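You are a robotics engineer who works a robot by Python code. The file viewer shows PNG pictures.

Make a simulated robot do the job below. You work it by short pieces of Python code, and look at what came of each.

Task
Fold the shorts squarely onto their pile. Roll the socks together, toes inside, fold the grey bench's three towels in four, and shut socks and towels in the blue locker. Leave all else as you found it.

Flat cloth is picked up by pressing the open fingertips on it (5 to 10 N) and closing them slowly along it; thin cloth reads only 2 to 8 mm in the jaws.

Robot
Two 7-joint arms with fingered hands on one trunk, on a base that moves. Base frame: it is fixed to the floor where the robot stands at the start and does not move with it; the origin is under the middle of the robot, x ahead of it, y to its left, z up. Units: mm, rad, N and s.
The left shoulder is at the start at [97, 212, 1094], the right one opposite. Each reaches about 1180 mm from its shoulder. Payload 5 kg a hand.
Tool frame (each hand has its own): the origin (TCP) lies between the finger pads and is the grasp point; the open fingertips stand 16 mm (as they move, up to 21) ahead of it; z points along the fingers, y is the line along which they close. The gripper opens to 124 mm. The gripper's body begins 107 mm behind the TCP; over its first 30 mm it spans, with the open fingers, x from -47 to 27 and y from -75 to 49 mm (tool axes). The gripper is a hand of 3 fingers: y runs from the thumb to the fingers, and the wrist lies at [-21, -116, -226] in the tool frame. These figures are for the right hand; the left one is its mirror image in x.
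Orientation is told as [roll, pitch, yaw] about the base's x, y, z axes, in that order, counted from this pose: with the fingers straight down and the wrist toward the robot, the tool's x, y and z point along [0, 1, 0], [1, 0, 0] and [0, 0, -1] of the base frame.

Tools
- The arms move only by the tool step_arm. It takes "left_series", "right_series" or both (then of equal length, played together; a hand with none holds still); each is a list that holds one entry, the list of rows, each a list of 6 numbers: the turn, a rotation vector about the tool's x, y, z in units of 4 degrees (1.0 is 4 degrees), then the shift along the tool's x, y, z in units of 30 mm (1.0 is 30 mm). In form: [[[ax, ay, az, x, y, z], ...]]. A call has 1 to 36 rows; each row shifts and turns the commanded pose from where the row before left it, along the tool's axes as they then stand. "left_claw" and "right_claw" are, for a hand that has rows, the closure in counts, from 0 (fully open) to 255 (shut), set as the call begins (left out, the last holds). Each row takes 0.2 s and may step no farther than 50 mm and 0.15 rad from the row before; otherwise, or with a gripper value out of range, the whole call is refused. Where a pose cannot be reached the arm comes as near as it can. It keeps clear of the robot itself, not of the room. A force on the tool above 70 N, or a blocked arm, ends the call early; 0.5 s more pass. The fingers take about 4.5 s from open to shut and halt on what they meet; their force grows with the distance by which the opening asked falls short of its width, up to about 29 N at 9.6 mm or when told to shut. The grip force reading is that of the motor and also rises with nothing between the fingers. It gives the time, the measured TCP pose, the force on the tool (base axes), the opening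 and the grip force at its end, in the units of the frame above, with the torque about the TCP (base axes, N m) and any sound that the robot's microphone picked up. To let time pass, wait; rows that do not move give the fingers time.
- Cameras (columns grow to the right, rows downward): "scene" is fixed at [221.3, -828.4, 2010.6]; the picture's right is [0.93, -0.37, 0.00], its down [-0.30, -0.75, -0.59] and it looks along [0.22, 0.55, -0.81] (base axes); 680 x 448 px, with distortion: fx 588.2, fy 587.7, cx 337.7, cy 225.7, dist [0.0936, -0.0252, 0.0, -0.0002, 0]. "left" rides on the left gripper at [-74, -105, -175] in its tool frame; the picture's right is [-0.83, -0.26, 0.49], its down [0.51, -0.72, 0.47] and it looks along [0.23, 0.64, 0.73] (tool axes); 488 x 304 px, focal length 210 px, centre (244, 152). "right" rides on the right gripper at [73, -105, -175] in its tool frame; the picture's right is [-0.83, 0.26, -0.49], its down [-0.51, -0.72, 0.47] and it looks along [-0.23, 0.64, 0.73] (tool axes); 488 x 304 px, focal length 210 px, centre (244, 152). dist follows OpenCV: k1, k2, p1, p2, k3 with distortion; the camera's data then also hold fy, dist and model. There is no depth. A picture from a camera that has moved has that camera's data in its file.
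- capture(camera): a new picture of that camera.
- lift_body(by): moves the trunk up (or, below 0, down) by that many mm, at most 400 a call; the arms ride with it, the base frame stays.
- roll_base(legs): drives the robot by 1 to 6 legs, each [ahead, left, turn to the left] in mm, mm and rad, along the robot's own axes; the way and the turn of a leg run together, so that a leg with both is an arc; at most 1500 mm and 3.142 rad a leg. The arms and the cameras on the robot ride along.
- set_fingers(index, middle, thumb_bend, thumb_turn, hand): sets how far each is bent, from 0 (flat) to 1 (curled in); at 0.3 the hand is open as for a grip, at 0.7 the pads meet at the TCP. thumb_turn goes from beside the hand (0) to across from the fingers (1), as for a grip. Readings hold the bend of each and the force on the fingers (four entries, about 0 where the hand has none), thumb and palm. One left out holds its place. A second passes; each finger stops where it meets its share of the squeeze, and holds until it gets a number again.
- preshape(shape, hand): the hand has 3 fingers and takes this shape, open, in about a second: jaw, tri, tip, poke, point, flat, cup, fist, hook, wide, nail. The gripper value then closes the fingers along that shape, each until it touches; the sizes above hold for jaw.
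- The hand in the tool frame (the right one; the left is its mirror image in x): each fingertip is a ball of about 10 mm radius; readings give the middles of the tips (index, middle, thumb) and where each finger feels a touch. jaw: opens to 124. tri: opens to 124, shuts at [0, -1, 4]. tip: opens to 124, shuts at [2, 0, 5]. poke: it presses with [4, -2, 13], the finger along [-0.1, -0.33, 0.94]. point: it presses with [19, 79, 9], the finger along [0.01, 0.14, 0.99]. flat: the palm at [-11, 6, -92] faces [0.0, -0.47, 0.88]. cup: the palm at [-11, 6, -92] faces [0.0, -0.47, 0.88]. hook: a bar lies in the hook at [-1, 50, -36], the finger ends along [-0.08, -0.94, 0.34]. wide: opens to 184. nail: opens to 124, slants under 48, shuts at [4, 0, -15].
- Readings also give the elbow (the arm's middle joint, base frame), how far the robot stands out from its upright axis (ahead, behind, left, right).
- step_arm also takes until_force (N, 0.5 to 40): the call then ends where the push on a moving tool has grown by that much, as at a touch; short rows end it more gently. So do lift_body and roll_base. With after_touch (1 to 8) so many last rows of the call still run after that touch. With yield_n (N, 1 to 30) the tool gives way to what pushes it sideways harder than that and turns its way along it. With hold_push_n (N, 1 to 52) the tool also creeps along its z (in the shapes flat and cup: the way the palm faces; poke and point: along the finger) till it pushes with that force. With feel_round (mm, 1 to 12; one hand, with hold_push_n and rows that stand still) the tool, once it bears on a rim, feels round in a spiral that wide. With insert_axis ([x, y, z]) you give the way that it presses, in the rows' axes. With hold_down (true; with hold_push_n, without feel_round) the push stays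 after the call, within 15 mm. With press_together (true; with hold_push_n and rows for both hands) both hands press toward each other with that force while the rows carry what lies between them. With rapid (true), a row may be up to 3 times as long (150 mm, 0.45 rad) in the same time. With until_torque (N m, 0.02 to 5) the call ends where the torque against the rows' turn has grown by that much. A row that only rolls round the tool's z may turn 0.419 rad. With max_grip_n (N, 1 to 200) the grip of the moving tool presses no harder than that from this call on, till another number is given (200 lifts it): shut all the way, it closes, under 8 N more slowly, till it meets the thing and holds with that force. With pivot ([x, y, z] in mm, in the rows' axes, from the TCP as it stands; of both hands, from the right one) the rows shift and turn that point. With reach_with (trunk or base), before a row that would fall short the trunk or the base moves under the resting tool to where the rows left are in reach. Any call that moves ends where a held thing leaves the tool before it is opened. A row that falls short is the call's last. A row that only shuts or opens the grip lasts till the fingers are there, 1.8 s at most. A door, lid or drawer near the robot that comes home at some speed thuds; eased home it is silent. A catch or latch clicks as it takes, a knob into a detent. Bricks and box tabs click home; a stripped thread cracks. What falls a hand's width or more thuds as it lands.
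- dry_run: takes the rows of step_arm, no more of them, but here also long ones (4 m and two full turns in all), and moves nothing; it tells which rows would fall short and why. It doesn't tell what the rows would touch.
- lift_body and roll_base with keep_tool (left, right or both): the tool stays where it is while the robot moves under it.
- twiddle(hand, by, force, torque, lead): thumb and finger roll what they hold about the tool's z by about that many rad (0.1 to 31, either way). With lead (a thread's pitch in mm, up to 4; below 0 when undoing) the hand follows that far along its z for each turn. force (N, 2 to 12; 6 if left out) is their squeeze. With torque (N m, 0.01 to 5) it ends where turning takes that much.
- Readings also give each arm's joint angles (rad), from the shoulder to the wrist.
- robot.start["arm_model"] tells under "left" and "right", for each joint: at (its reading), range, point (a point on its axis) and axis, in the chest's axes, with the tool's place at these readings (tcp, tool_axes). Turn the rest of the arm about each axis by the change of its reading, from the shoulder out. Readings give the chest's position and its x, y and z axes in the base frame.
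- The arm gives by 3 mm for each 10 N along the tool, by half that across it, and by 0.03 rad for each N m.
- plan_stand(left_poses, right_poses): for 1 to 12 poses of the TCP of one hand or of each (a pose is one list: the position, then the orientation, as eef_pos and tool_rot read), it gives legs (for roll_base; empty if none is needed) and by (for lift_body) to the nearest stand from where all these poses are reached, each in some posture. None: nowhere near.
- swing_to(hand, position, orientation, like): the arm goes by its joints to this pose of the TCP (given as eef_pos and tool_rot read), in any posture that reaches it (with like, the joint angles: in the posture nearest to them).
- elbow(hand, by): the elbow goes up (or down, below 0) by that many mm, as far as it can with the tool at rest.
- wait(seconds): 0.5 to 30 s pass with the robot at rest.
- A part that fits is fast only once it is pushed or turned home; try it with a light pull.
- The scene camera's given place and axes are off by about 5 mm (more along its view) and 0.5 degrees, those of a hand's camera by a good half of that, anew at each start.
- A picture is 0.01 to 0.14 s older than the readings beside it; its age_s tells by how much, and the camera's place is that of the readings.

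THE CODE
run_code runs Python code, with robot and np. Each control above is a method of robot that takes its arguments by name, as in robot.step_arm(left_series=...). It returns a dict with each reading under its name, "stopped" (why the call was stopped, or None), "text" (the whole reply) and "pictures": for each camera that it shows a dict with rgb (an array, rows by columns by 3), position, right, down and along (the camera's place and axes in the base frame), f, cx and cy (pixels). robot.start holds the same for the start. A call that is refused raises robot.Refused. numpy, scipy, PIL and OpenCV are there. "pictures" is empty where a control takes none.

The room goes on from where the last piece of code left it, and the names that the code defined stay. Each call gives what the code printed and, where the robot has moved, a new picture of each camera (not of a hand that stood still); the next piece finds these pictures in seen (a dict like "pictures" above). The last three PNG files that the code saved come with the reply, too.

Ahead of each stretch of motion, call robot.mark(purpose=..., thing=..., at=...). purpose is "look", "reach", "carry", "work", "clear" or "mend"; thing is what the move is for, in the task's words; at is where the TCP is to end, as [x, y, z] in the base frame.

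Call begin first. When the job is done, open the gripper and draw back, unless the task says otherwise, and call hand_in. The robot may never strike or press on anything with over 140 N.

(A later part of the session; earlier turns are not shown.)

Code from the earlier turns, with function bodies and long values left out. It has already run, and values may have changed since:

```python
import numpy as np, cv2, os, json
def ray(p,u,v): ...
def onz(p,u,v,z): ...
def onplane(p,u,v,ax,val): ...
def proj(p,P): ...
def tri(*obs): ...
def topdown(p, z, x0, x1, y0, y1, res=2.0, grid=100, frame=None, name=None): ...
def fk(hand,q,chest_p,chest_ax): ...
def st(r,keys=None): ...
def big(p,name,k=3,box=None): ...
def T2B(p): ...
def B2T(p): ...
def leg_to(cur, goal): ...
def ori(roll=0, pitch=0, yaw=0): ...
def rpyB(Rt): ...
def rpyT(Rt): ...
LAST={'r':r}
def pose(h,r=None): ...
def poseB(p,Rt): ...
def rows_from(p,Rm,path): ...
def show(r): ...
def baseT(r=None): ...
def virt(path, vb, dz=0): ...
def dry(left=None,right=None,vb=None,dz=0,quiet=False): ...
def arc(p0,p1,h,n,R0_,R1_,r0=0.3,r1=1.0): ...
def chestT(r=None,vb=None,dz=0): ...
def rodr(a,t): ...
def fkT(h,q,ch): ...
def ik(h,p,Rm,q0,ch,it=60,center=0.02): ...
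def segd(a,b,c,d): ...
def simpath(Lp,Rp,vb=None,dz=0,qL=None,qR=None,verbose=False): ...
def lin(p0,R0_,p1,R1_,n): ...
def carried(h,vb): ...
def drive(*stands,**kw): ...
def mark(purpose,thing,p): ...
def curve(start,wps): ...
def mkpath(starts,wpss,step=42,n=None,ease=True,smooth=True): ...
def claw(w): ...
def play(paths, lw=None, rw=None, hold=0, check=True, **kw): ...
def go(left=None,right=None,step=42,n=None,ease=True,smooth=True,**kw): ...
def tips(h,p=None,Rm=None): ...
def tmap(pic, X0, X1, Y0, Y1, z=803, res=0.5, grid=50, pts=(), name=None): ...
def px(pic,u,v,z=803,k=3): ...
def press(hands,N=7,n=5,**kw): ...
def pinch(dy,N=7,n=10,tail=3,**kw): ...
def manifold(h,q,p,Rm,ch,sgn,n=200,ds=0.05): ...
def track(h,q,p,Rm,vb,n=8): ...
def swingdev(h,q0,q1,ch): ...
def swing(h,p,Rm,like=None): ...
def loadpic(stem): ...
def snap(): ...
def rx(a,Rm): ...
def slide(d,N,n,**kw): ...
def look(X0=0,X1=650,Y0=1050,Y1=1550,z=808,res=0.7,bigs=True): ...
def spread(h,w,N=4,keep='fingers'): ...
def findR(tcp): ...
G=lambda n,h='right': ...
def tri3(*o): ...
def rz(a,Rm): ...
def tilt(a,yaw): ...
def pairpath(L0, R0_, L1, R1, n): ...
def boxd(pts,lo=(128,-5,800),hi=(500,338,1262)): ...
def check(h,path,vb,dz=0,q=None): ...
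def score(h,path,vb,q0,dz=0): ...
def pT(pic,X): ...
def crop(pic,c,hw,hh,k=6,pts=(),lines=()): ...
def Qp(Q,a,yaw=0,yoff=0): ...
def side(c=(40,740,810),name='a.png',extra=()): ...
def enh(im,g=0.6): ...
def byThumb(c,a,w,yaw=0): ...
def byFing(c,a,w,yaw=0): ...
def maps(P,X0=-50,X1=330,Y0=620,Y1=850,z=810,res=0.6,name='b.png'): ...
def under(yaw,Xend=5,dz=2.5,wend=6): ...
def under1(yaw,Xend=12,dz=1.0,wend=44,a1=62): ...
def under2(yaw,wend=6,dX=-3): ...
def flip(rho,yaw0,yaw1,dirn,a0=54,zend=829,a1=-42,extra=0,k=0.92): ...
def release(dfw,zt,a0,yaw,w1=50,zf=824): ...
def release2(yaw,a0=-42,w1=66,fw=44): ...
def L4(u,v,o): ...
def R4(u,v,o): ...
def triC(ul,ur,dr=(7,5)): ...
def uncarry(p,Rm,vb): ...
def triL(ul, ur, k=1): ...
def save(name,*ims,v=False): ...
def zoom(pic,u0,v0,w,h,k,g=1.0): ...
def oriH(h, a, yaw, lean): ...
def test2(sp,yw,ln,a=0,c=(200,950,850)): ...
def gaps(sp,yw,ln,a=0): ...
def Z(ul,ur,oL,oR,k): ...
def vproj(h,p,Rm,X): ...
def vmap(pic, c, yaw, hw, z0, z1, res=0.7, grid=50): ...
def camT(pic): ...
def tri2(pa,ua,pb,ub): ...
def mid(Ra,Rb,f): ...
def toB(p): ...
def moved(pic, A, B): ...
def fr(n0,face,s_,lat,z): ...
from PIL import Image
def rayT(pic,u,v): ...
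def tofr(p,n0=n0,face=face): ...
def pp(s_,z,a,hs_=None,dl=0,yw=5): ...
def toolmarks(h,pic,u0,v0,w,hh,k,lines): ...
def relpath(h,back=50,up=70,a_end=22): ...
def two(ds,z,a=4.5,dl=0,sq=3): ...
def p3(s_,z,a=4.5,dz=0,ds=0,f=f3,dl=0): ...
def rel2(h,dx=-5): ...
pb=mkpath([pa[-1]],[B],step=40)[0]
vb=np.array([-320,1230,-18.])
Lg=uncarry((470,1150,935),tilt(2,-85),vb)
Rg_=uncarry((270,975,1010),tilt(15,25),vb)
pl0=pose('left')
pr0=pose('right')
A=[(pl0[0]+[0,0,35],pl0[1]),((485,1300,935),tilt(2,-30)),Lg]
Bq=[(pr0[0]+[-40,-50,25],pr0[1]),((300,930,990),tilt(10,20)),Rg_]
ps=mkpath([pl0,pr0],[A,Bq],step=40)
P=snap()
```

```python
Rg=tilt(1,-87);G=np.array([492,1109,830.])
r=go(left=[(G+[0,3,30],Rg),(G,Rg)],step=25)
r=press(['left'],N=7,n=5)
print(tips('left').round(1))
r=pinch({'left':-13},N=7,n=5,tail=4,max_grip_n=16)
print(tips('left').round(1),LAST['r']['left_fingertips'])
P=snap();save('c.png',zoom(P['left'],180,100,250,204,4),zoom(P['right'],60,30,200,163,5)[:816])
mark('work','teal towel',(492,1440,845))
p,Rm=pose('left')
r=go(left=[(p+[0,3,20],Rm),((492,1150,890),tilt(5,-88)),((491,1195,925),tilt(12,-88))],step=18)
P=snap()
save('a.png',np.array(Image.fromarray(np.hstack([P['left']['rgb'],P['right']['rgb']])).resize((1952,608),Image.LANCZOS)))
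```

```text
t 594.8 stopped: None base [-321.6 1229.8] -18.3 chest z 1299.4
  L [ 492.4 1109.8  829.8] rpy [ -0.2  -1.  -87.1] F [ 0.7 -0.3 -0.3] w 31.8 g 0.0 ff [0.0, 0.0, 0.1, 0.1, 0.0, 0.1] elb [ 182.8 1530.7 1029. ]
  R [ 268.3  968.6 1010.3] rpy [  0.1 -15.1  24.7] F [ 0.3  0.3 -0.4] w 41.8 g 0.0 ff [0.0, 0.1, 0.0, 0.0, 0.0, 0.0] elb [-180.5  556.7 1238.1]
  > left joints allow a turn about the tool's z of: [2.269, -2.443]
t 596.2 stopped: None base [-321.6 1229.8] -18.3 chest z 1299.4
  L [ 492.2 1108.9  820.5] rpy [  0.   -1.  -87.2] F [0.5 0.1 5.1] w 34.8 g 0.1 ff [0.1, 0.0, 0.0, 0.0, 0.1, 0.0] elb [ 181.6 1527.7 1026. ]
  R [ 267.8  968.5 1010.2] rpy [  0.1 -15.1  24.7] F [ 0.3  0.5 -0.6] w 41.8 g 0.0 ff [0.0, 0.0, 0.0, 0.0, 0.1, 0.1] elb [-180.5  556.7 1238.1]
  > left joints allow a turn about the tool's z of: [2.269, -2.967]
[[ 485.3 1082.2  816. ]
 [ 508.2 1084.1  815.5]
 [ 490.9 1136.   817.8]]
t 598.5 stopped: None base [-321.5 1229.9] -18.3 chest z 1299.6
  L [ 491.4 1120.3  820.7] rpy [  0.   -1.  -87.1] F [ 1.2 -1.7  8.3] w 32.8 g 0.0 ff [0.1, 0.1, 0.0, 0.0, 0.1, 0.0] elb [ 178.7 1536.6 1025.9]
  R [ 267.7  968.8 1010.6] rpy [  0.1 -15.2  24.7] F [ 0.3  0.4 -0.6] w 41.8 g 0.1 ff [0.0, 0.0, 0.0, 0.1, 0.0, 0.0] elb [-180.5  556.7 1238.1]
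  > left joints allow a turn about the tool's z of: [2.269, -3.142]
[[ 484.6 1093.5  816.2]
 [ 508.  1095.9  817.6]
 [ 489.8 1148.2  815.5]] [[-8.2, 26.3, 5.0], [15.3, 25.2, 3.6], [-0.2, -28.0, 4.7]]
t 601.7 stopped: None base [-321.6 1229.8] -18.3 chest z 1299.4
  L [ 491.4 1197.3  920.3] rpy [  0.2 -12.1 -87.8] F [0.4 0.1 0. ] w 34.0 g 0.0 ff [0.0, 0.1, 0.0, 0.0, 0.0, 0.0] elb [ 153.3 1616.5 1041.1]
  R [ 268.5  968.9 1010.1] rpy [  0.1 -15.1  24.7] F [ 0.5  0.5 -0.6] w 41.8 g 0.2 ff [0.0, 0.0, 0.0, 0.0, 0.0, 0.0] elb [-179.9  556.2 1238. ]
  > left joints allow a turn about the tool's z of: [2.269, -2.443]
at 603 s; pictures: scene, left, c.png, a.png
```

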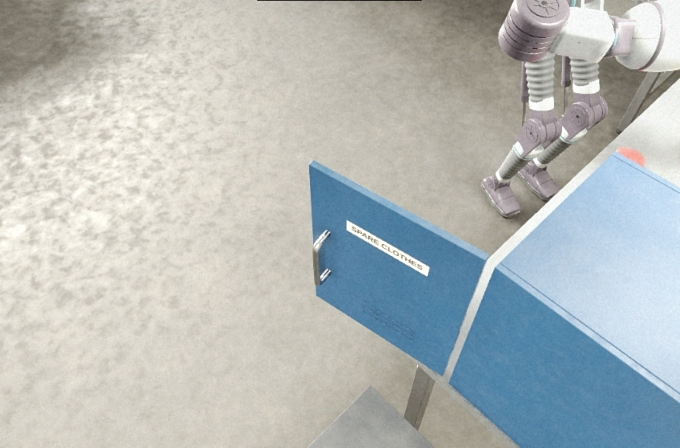

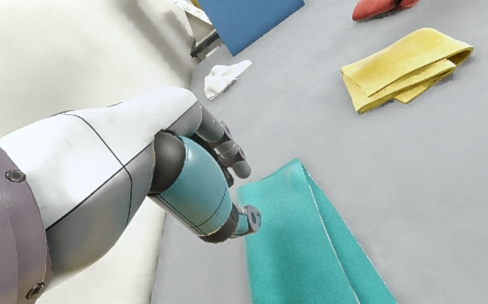

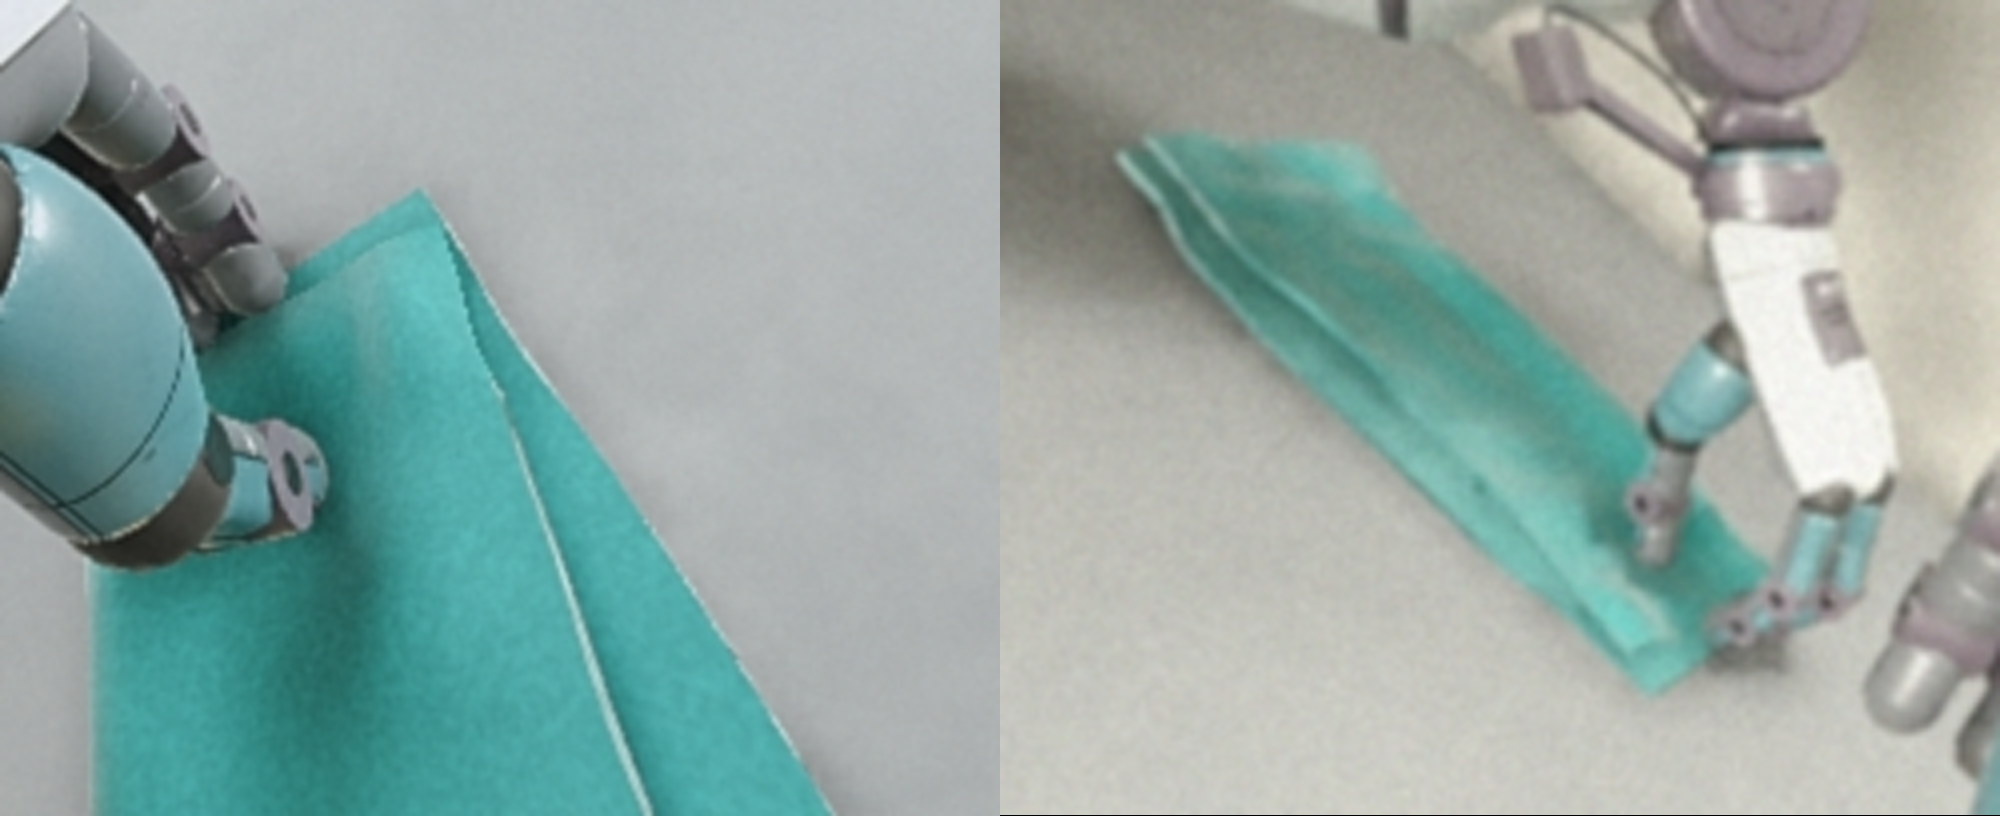

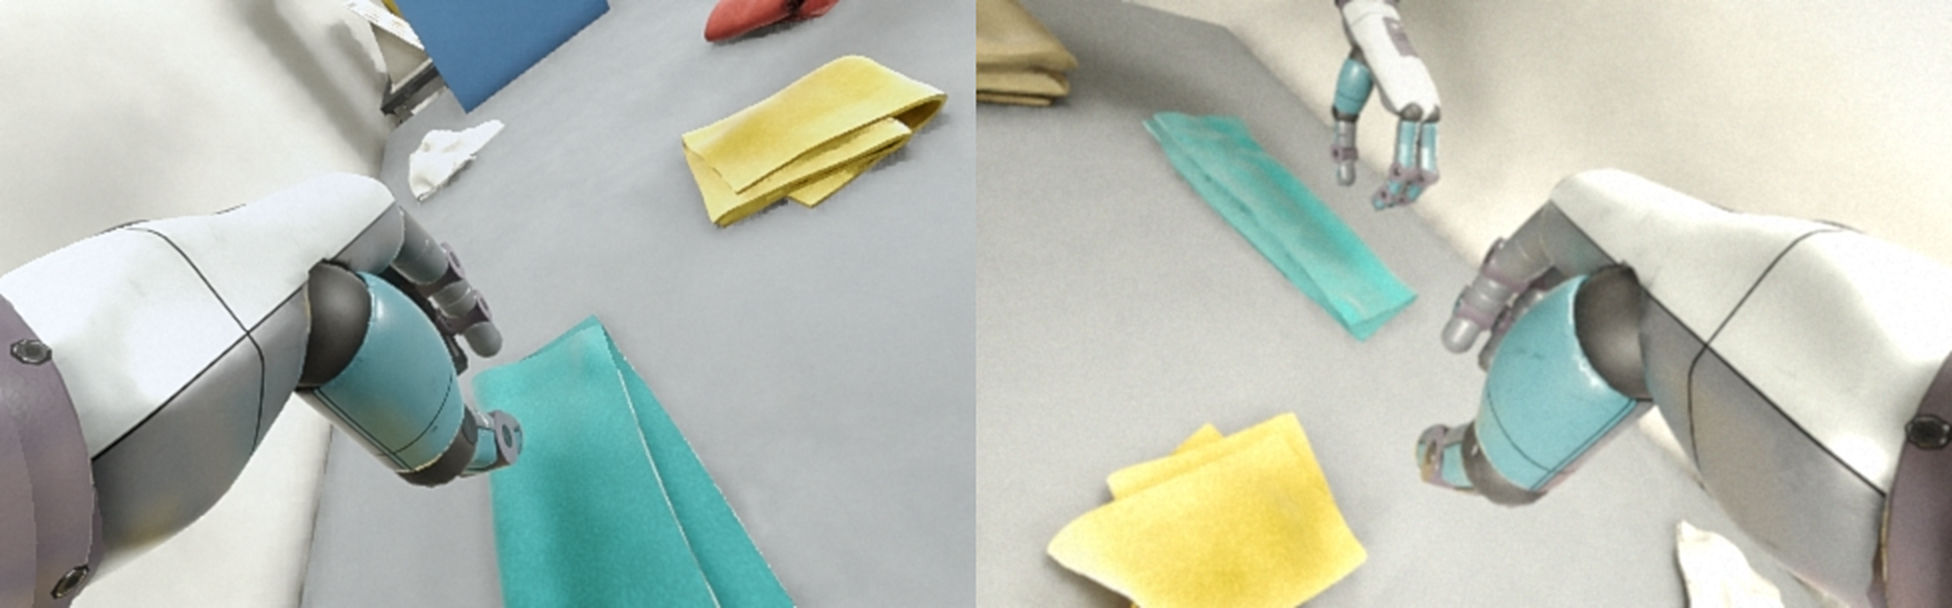

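```python
maps(P,330,650,1020,1520,806,0.55,'b.png')
Rg=tilt(1,-87);G=np.array([492,1119,829.])
mark('mend','teal towel',G)
r=go(left=[(G+[0,8,30],Rg),(G,Rg)],step=30,lw=32,max_grip_n=200)
r=press(['left'],N=6,n=5)
print(tips('left').round(1))
r=pinch({'left':-13},N=6,n=5,tail=4)
print(r['text'])
P=snap();save('c.png',zoom(P['left'],180,100,250,204,4),zoom(P['right'],60,30,200,163,5)[:816])
```

```text
t 605.2 stopped: None base [-321.5 1229.9] -18.3 chest z 1299.7
  L [ 491.3 1118.4  827.4] rpy [ -0.1  -1.1 -87.2] F [ 0.2 -0.5 -0.2] w 34.0 g 0.0 ff [0.0, 0.1, 0.0, 0.0, 0.0, 0.0] elb [ 178.2 1535.9 1026.1]
  R [ 268.6  969.  1010.2] rpy [  0.1 -15.1  24.7] F [ 0.1  0.2 -0.8] w 41.8 g 0.1 ff [0.0, 0.0, 0.1, 0.0, 0.0, 0.1] elb [-180.6  556.7 1238.9]
  > left joints allow a turn about the tool's z of: [2.269, -2.443]
t 606.7 stopped: None base [-321.5 1229.9] -18.3 chest z 1299.7
  L [ 491.3 1118.7  820.7] rpy [  0.   -1.1 -87.1] F [0.4 0.2 5.1] w 29.4 g 2.1 ff [0.0, 0.0, 0.0, 0.0, 0.1, 0.0] elb [ 176.9 1535.1 1022.9]
  R [ 268.  969. 1010.] rpy [  0.1 -15.1  24.7] F [ 0.3  0.1 -0.8] w 41.8 g 0.1 ff [0.1, 0.1, 0.0, 0.1, 0.0, 0.0] elb [-180.6  556.7 1238.9]
  > left joints allow a turn about the tool's z of: [2.269, -2.967]
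[[ 484.5 1096.1  816.1]
 [ 508.3 1096.1  817.5]
 [ 489.9 1141.2  817.2]]
t 609.0 stopped: None base [-321.6 1229.8] -18.3 chest z 1299.7
  L [ 489.8 1129.9  820. ] rpy [  0.   -1.5 -87.1] F [ 1.5 -1.7  6.2] w 6.0 g 28.9 ff [0.0, 0.0, 0.0, 0.0, 0.0, 0.0] elb [ 173.2 1544.3 1022. ]
  R [ 267.9  968.8 1010.3] rpy [  0.1 -15.2  24.7] F [ 0.1  0.2 -0.8] w 41.8 g 0.0 ff [0.1, 0.0, 0.1, 0.0, 0.0, 0.0] elb [-180.6  556.7 1238.9]
  > left joints allow a turn about the tool's z of: [2.269, -3.142]
time: 609.0
left_eef_pos: [1798.3, -377.1, 820.0]
left_tool_rot: [0.0, -0.026, -2.699]
left_ft_force: [-1.0, -2.0, 6.2]
left_mean force: [-1.1, -1.63, 7.11]
left_ft_torque: [0.05, 0.07, -0.02]
left_width: 6.0
left_gripper_force: 28.9
left_shape: jaw
left_bend: [0.68, 0.71, 0.69, 1.0]
left_finger forces: [0.0, 0.0, 0.0, 0.0, 0.0, 0.0]
left_fingertips: [[-9.8, 13.0, 5.2], [15.2, 9.0, 3.5], [-2.1, -6.6, 0.7]]
left_joint angles: [1.182, 0.59, -0.784, 1.342, 1.372, -1.176, -0.81]
left_elbow: [2060.0, 74.0, 1022.0]
right_eef_pos: [1564.6, -233.7, 1010.3]
right_tool_rot: [0.002, -0.265, -0.747]
right_ft_force: [0.2, 0.0, -0.8]
right_mean force: [0.23, -0.04, -0.67]
right_ft_torque: [-0.06, -0.04, -0.04]
right_width: 41.8
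right_gripper_force: 0.0
right_shape: jaw
right_bend: [0.57, 0.57, 0.56, 1.0]
right_finger forces: [0.1, 0.0, 0.1, 0.0, 0.0, 0.0]
right_fingertips: [[8.8, 29.9, 4.4], [-16.9, 30.2, 3.5], [0.6, -31.1, 3.3]]
right_joint angles: [1.775, 0.991, -1.588, 2.197, 0.826, -0.717, 0.744]
right_elbow: [1012.2, 22.9, 1238.9]
left joints allow a turn about the tool's z of: [2.269, -3.142]
trunk travel left (down, up): [-481.0, 82.0]
robot x, y, heading: [1580.1, 410.7, -1.498]
stands out: [850.0, 260.0, 550.0, 670.0]
chest position: [1580.3, 371.7, 1299.7]
chest axes: [[0.0675, -0.9243, -0.3756], [0.9974, 0.0727, 0.0002], [0.0272, -0.3746, 0.9268]]
at 609 s; pictures: scene, left, b.png, c.png
```

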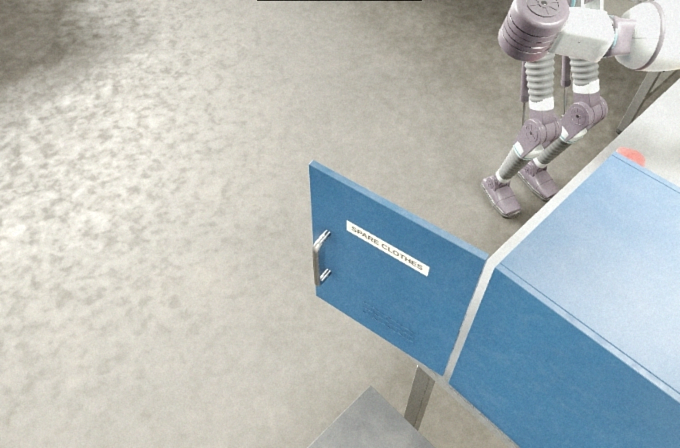

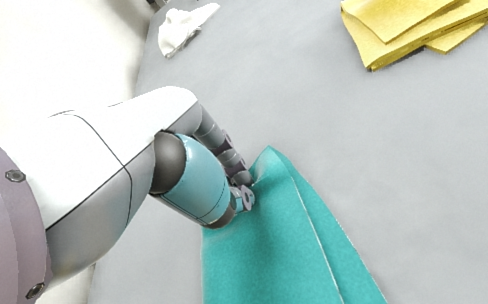

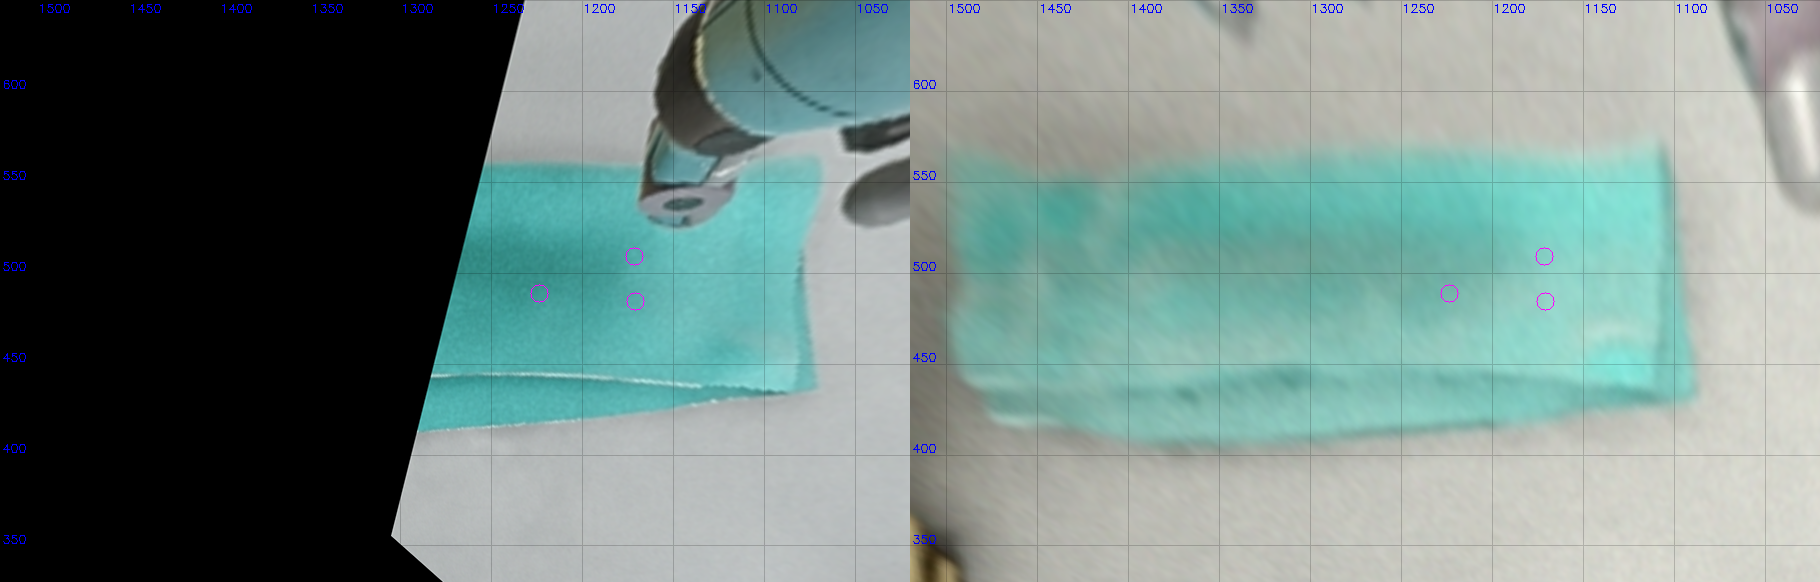

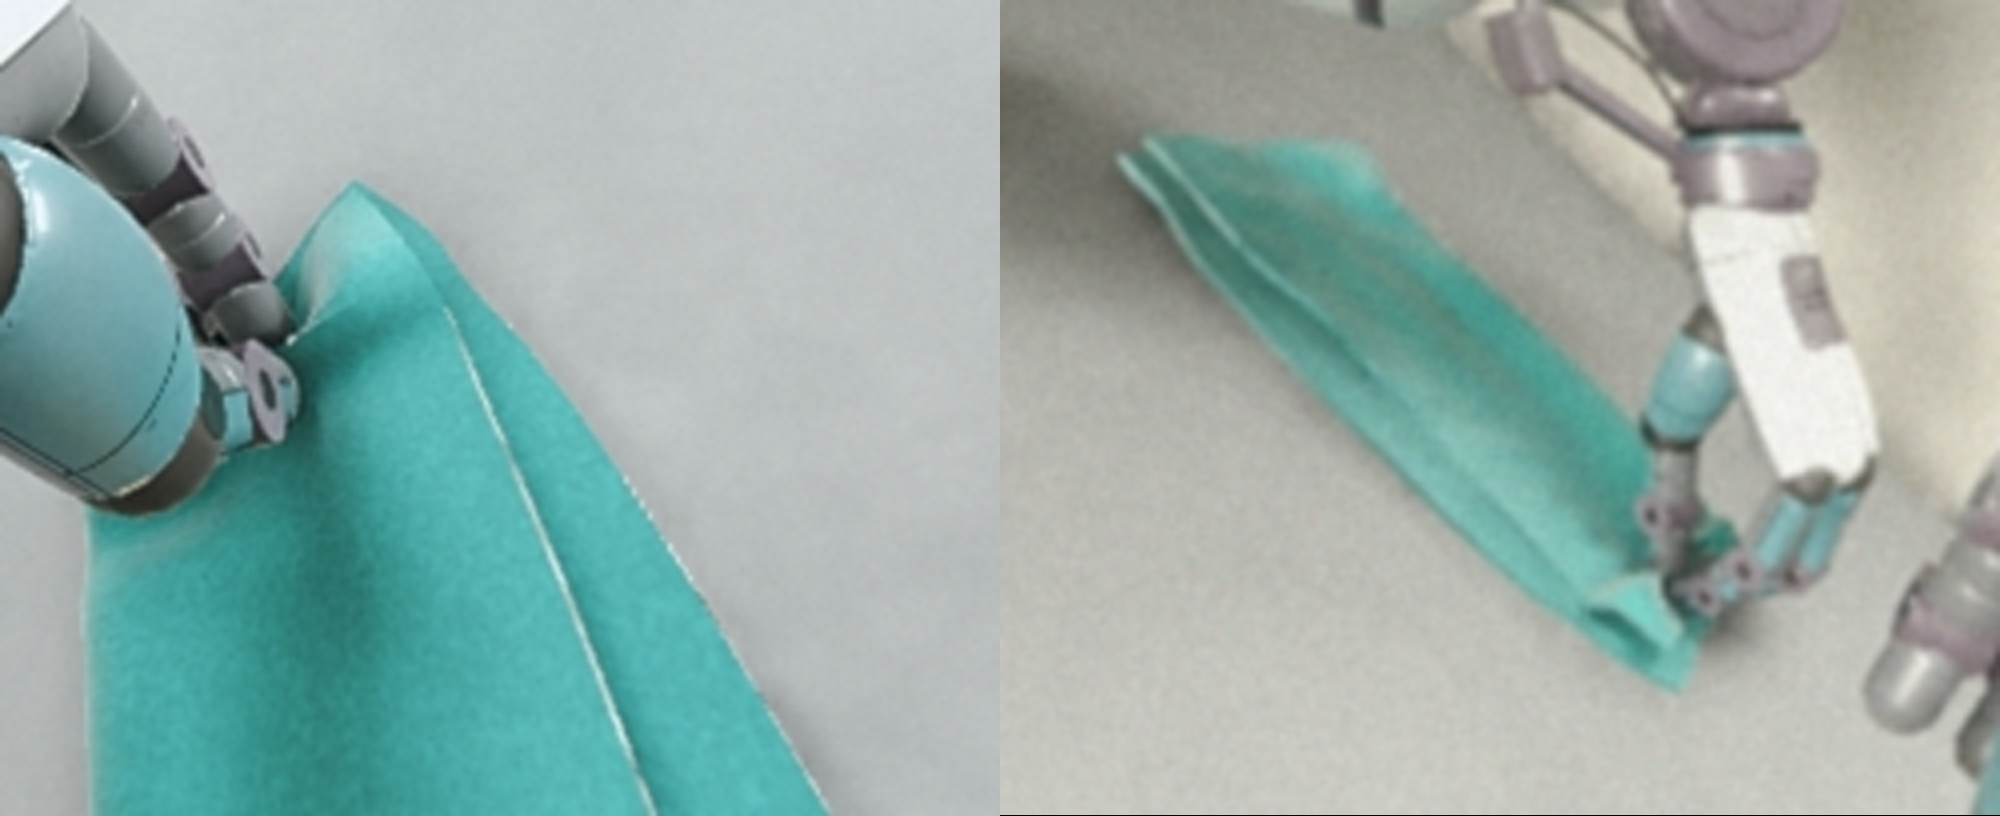

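```python
mark('work','teal towel',(492,1440,845))
p,Rm=pose('left')
r=go(left=[(p+[0,2,18],Rm),((490,1148,875),tilt(4,-88))],step=14)
P=snap();save('c.png',zoom(P['left'],180,100,250,204,4),zoom(P['right'],60,30,200,163,5)[:816])
print(LAST['r']['left_fingertips'])
```

```text
t 610.9 stopped: None base [-321.6 1229.8] -18.3 chest z 1299.7
  L [ 490.4 1149.2  872.3] rpy [ -0.1  -3.4 -87.9] F [ 0.6 -0.1  0.1] w 5.2 g 28.8 ff [0.0, 0.0, 0.0, 0.1, 0.1, 0.1] elb [ 174.7 1566.5 1037.2]
  R [ 268.4  968.8 1010.4] rpy [  0.1 -15.2  24.7] F [ 0.1  0.4 -0.7] w 41.8 g 0.1 ff [0.0, 0.1, 0.0, 0.0, 0.0, 0.0] elb [-180.6  556.7 1238.9]
  > left joints allow a turn about the tool's z of: [2.269, -2.443]
[[-8.4, 12.9, 5.1], [15.3, 8.3, 2.7], [-1.7, -7.7, 1.5]]
at 611 s; pictures: scene, left, c.png
```

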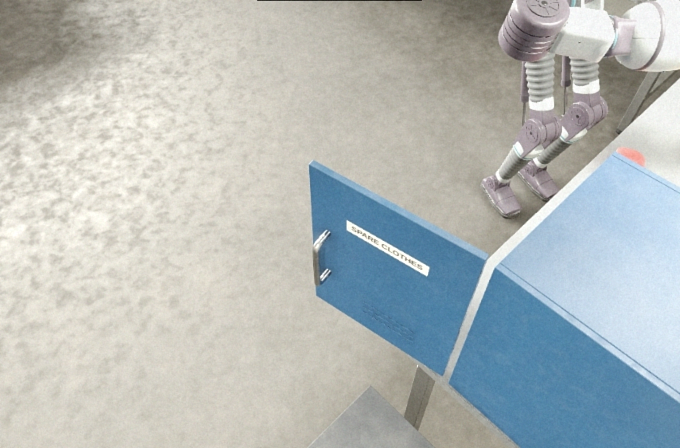

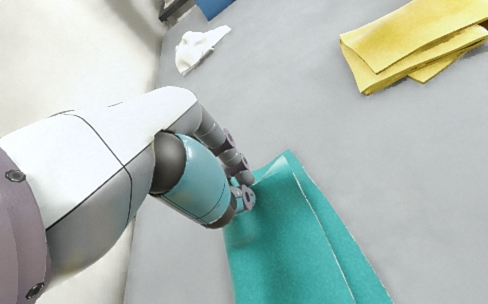

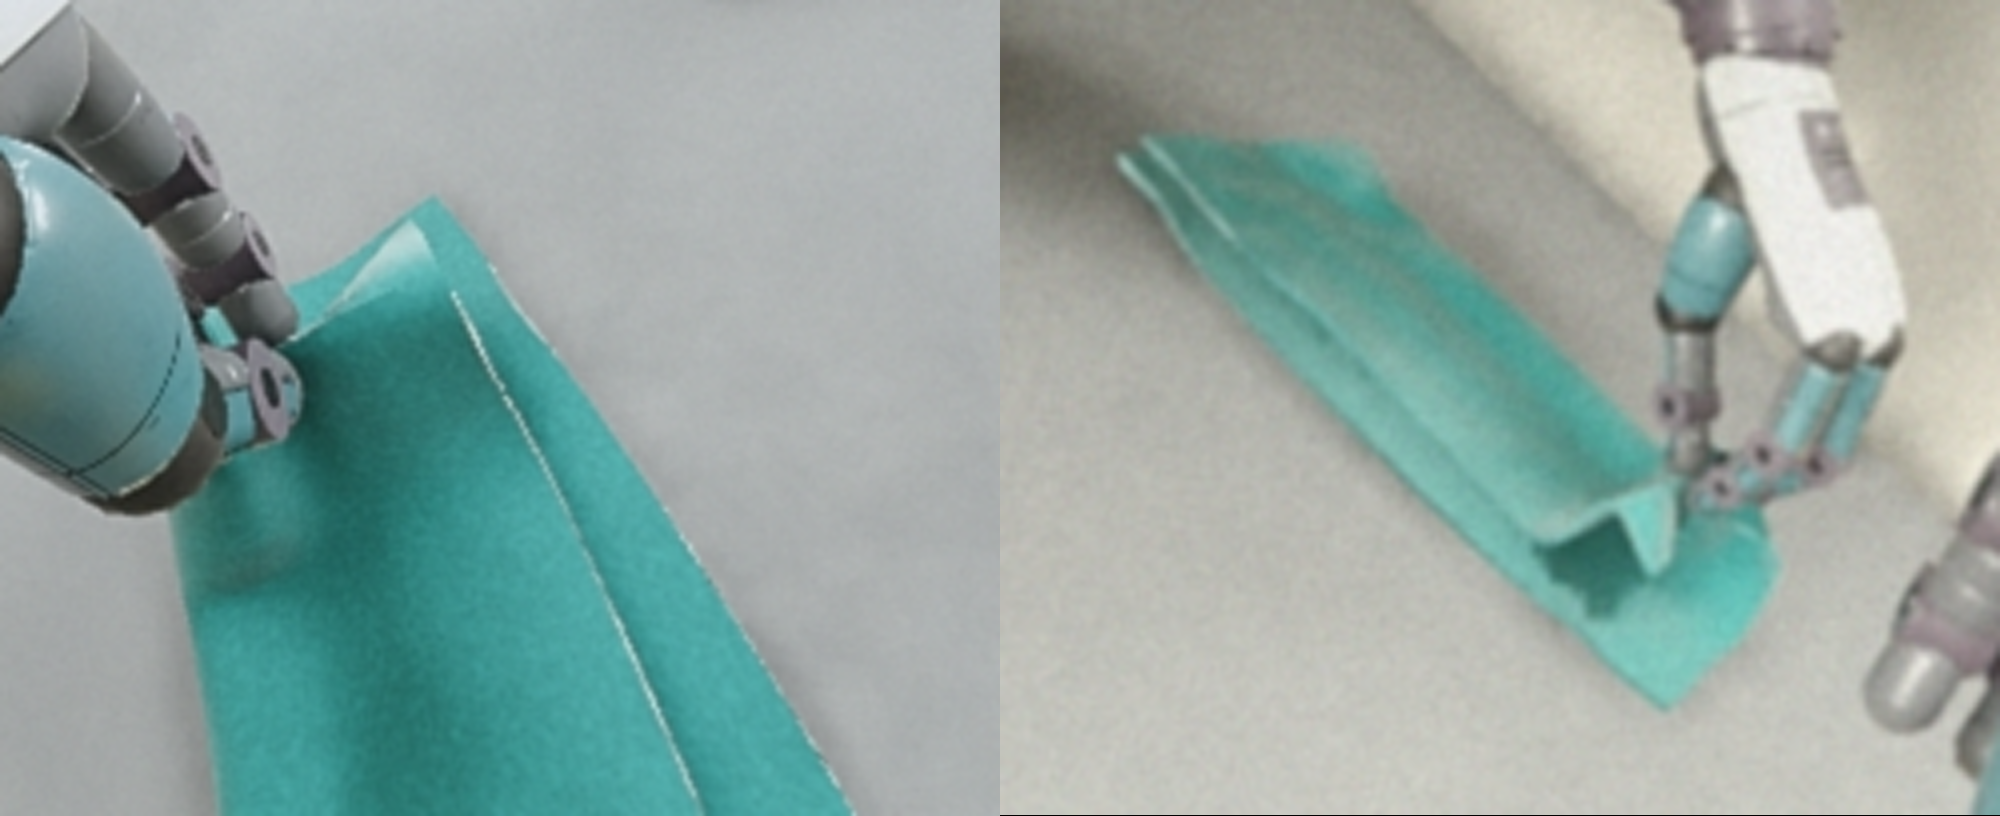

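```python
mark('mend','teal towel',(492,1112,822))
Rg=tilt(1,-87)
r=go(left=[((490,1130,842),Rg),((490,1124,824),Rg)],step=16)
path=[(np.array([490+i*0.25,y,z]),Rg) for i,(y,z) in enumerate(((1124,824),(1121,824),(1118,824),(1115,825),(1113,826),(1112,828),(1112,829),(1113,829),(1113,827)))]
r=play({'left':path},lw=43)
P=snap();save('c.png',zoom(P['left'],180,100,250,204,4),zoom(P['right'],60,30,200,163,5)[:816])
save('a.png',tmap(P['left'],400,590,1040,1230,z=806,res=0.25,pts=tips('left')))
print(tips('left').round(1))
```

```text
t 612.5 stopped: None base [-321.6 1229.8] -18.3 chest z 1299.7
  L [ 490.5 1123.8  824. ] rpy [  0.1  -1.3 -87.1] F [ 0.4 -0.1  1.1] w 5.2 g 29.8 ff [0.1, 0.0, 0.0, 0.0, 0.1, 0.0] elb [ 174.5 1539.4 1021.9]
  R [ 268.3  968.9 1010.4] rpy [  0.1 -15.2  24.7] F [ 0.3  0.3 -0.6] w 41.8 g 0.0 ff [0.1, 0.0, 0.1, 0.1, 0.1, 0.1] elb [-180.6  556.7 1238.9]
  > left joints allow a turn about the tool's z of: [2.269, -2.443]
t 614.7 stopped: None base [-321.5 1229.9] -18.3 chest z 1299.7
  L [ 491.7 1112.6  826.4] rpy [ -0.2  -0.9 -87.1] F [ 0.7 -0.1  0. ] w 44.8 g 0.0 ff [0.0, 0.1, 0.0, 0.0, 0.0, 0.0] elb [ 178.5 1529.1 1022.8]
  R [ 268.4  968.7 1010.1] rpy [  0.1 -15.1  24.7] F [ 0.2  0.2 -0.6] w 41.8 g 0.1 ff [0.1, 0.1, 0.0, 0.0, 0.0, 0.0] elb [-180.6  556.7 1238.9]
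  > left joints allow a turn about the tool's z of: [2.269, -2.443]
[[ 484.2 1080.6  822.6]
 [ 508.8 1083.3  821.5]
 [ 490.7 1145.1  822.7]]
at 615 s; pictures: scene, left, c.png, a.png
```

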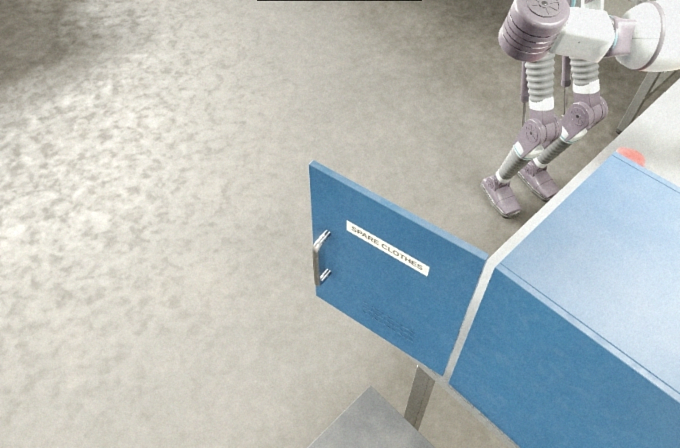

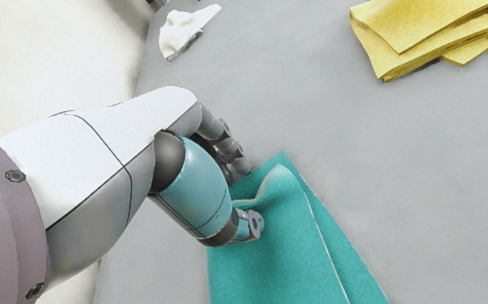

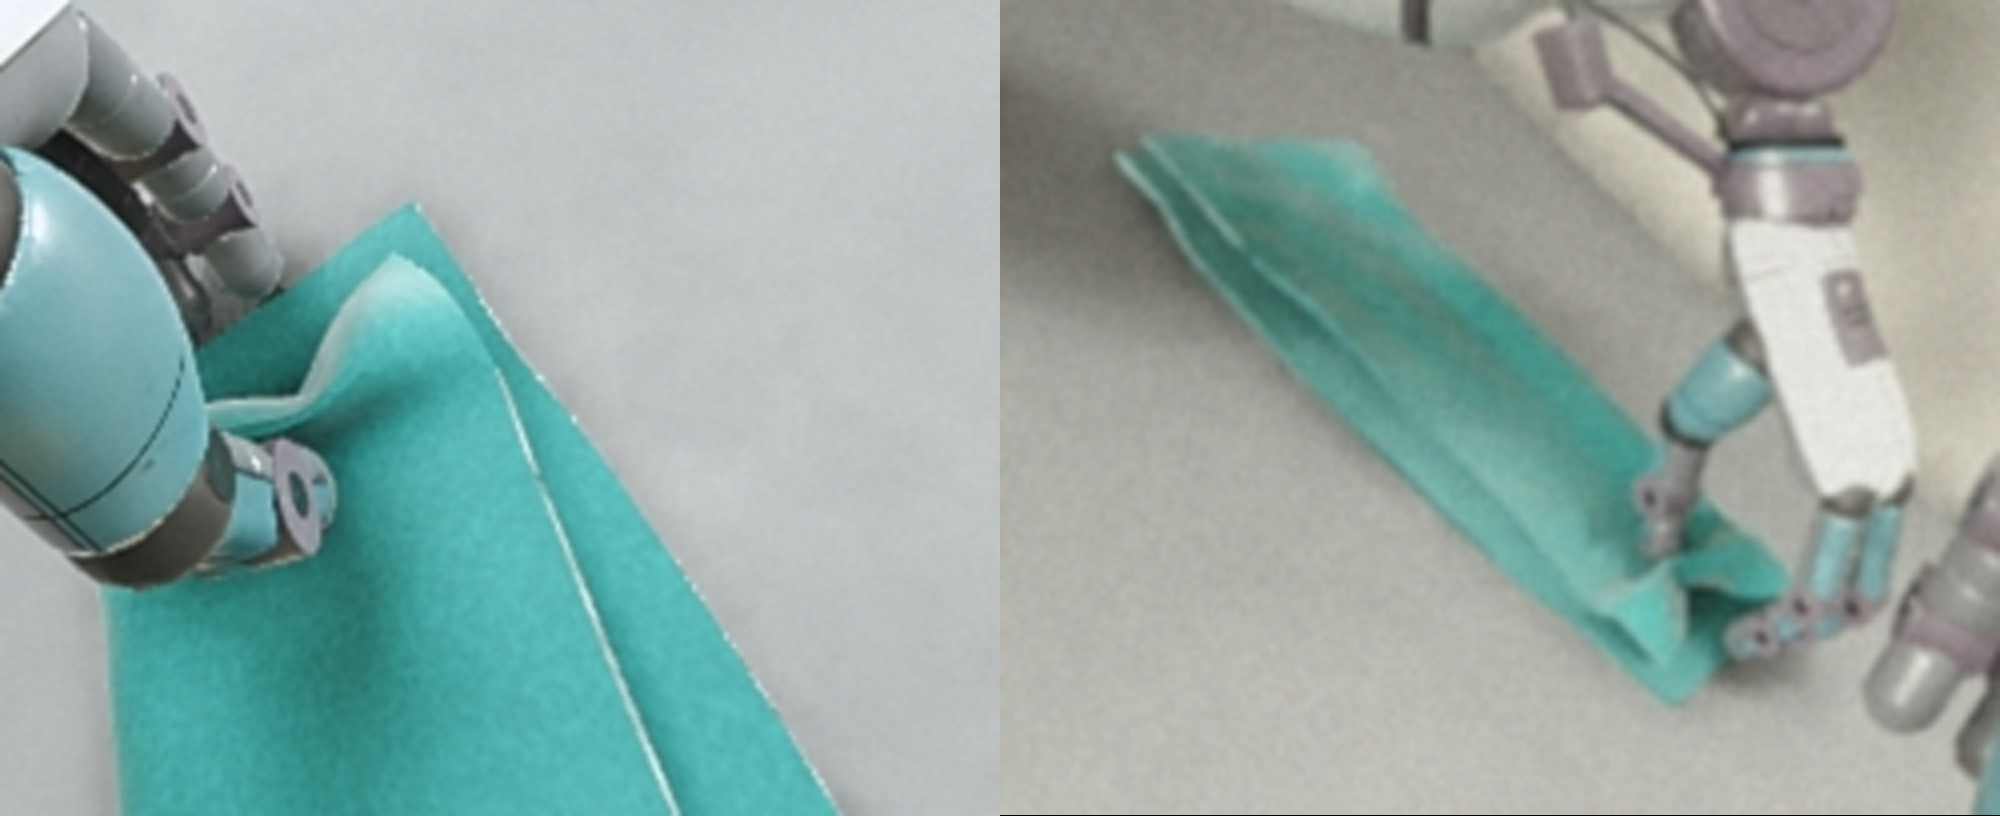

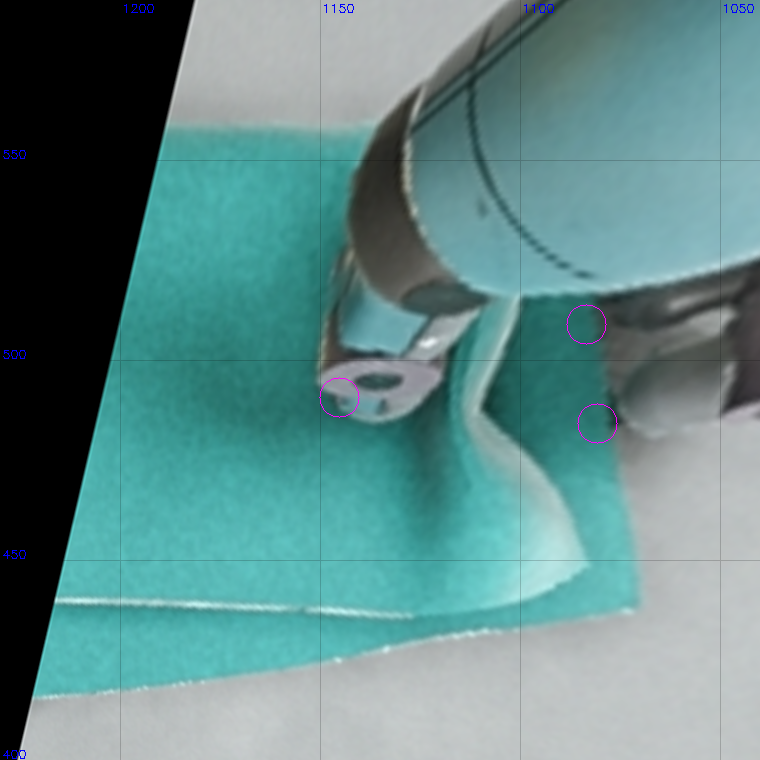

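```python
Rg=tilt(0,-87)
r=go(left=[((491,1120,852),Rg),((489,1140,852),Rg)],step=14,lw=2,hold=3)
r=go(left=[((489,1143,828),Rg)],step=14)
r=press(['left'],N=6,n=5)
print(tips('left').round(1),LAST['r']['left_bend'])
r=show(robot.set_fingers(hand='left',index=0.38,middle=0.38))
print(tips('left').round(1),LAST['r']['left_bend'],LAST['r']['left_fingertips'])
P=snap();save('c.png',zoom(P['left'],180,100,250,204,4),zoom(P['right'],60,30,200,163,5)[:816])
save('a.png',tmap(P['left'],400,590,1040,1230,z=806,res=0.25,pts=tips('left')))
```

```text
t 616.7 stopped: None base [-321.6 1229.8] -18.3 chest z 1299.3
  L [ 488.4 1140.   851.9] rpy [  0.   -0.1 -87.1] F [ 0.7 -0.2 -0.1] w 0.0 g 10.8 ff [0.1, 0.1, 0.0, 0.1, 0.0, 0.1] elb [ 178.5 1554.9 1035.9]
  R [ 268.4  968.7 1010.1] rpy [  0.1 -15.1  24.7] F [ 0.2  0.3 -0.7] w 41.8 g 0.1 ff [0.0, 0.0, 0.1, 0.0, 0.0, 0.0] elb [-179.9  556.2 1238. ]
  > left joints allow a turn about the tool's z of: [2.269, -2.967]
t 618.7 stopped: None base [-321.6 1229.8] -18.3 chest z 1299.3
  L [ 489.3 1143.7  829.2] rpy [  0.3   0.3 -86.6] F [ 0.5 -0.   0.1] w 0.0 g 28.8 ff [0.0, 0.1, 0.0, 0.1, 0.0, 0.0] elb [ 173.2 1555.  1028.1]
  R [ 268.4  968.7 1010.1] rpy [  0.1 -15.1  24.7] F [ 0.3  0.2 -0.5] w 41.8 g 0.1 ff [0.0, 0.0, 0.0, 0.0, 0.0, 0.0] elb [-179.9  556.2 1238. ]
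  > left joints allow a turn about the tool's z of: [2.269, -2.443]
t 620.4 stopped: None base [-321.6 1229.8] -18.3 chest z 1299.3
  L [ 489.1 1143.5  822.9] rpy [  0.4   0.2 -86.6] F [0.4 0.  4.7] w 0.0 g 29.6 ff [0.1, 0.0, 0.1, 0.0, 0.0, 0.0] elb [ 171.4 1553.4 1025. ]
  R [ 268.   968.8 1010.2] rpy [  0.1 -15.2  24.7] F [ 0.3 -0.  -0.2] w 41.8 g 0.1 ff [0.1, 0.0, 0.1, 0.0, 0.0, 0.0] elb [-179.9  556.2 1238. ]
  > left joints allow a turn about the tool's z of: [2.269, -2.443]
[[ 481.6 1137.9  817.9]
 [ 505.3 1144.6  820.1]
 [ 490.1 1148.9  820.8]] [0.7, 0.72, 0.71, 1.0]
t 621.6 stopped: None base [-321.6 1229.8] -18.3 chest z 1299.3
  L [ 489.3 1143.8  824.1] rpy [  0.4  -0.2 -86.6] F [0.6 2.  6.6] w 9.8 g 0.0 ff [0.0, 0.1, 0.0, 0.0, 0.0, 0.1] elb [ 172.  1554.6 1024.9]
  R [ 267.7  969.1 1010.3] rpy [  0.1 -15.2  24.7] F [ 0.2  0.  -0.3] w 41.8 g 0.1 ff [0.0, 0.0, 0.0, 0.1, 0.0, 0.1] elb [-179.9  556.2 1238. ]
[[ 484.4 1103.7  816.6]
 [ 506.1 1105.7  819. ]
 [ 486.5 1119.4  835.7]] [0.49, 0.51, 0.79, 1.0] [[-7.3, 39.7, 7.6], [14.5, 39.1, 5.4], [-4.1, 24.3, -11.5]]
at 622 s; pictures: scene, left, c.png, a.png
```

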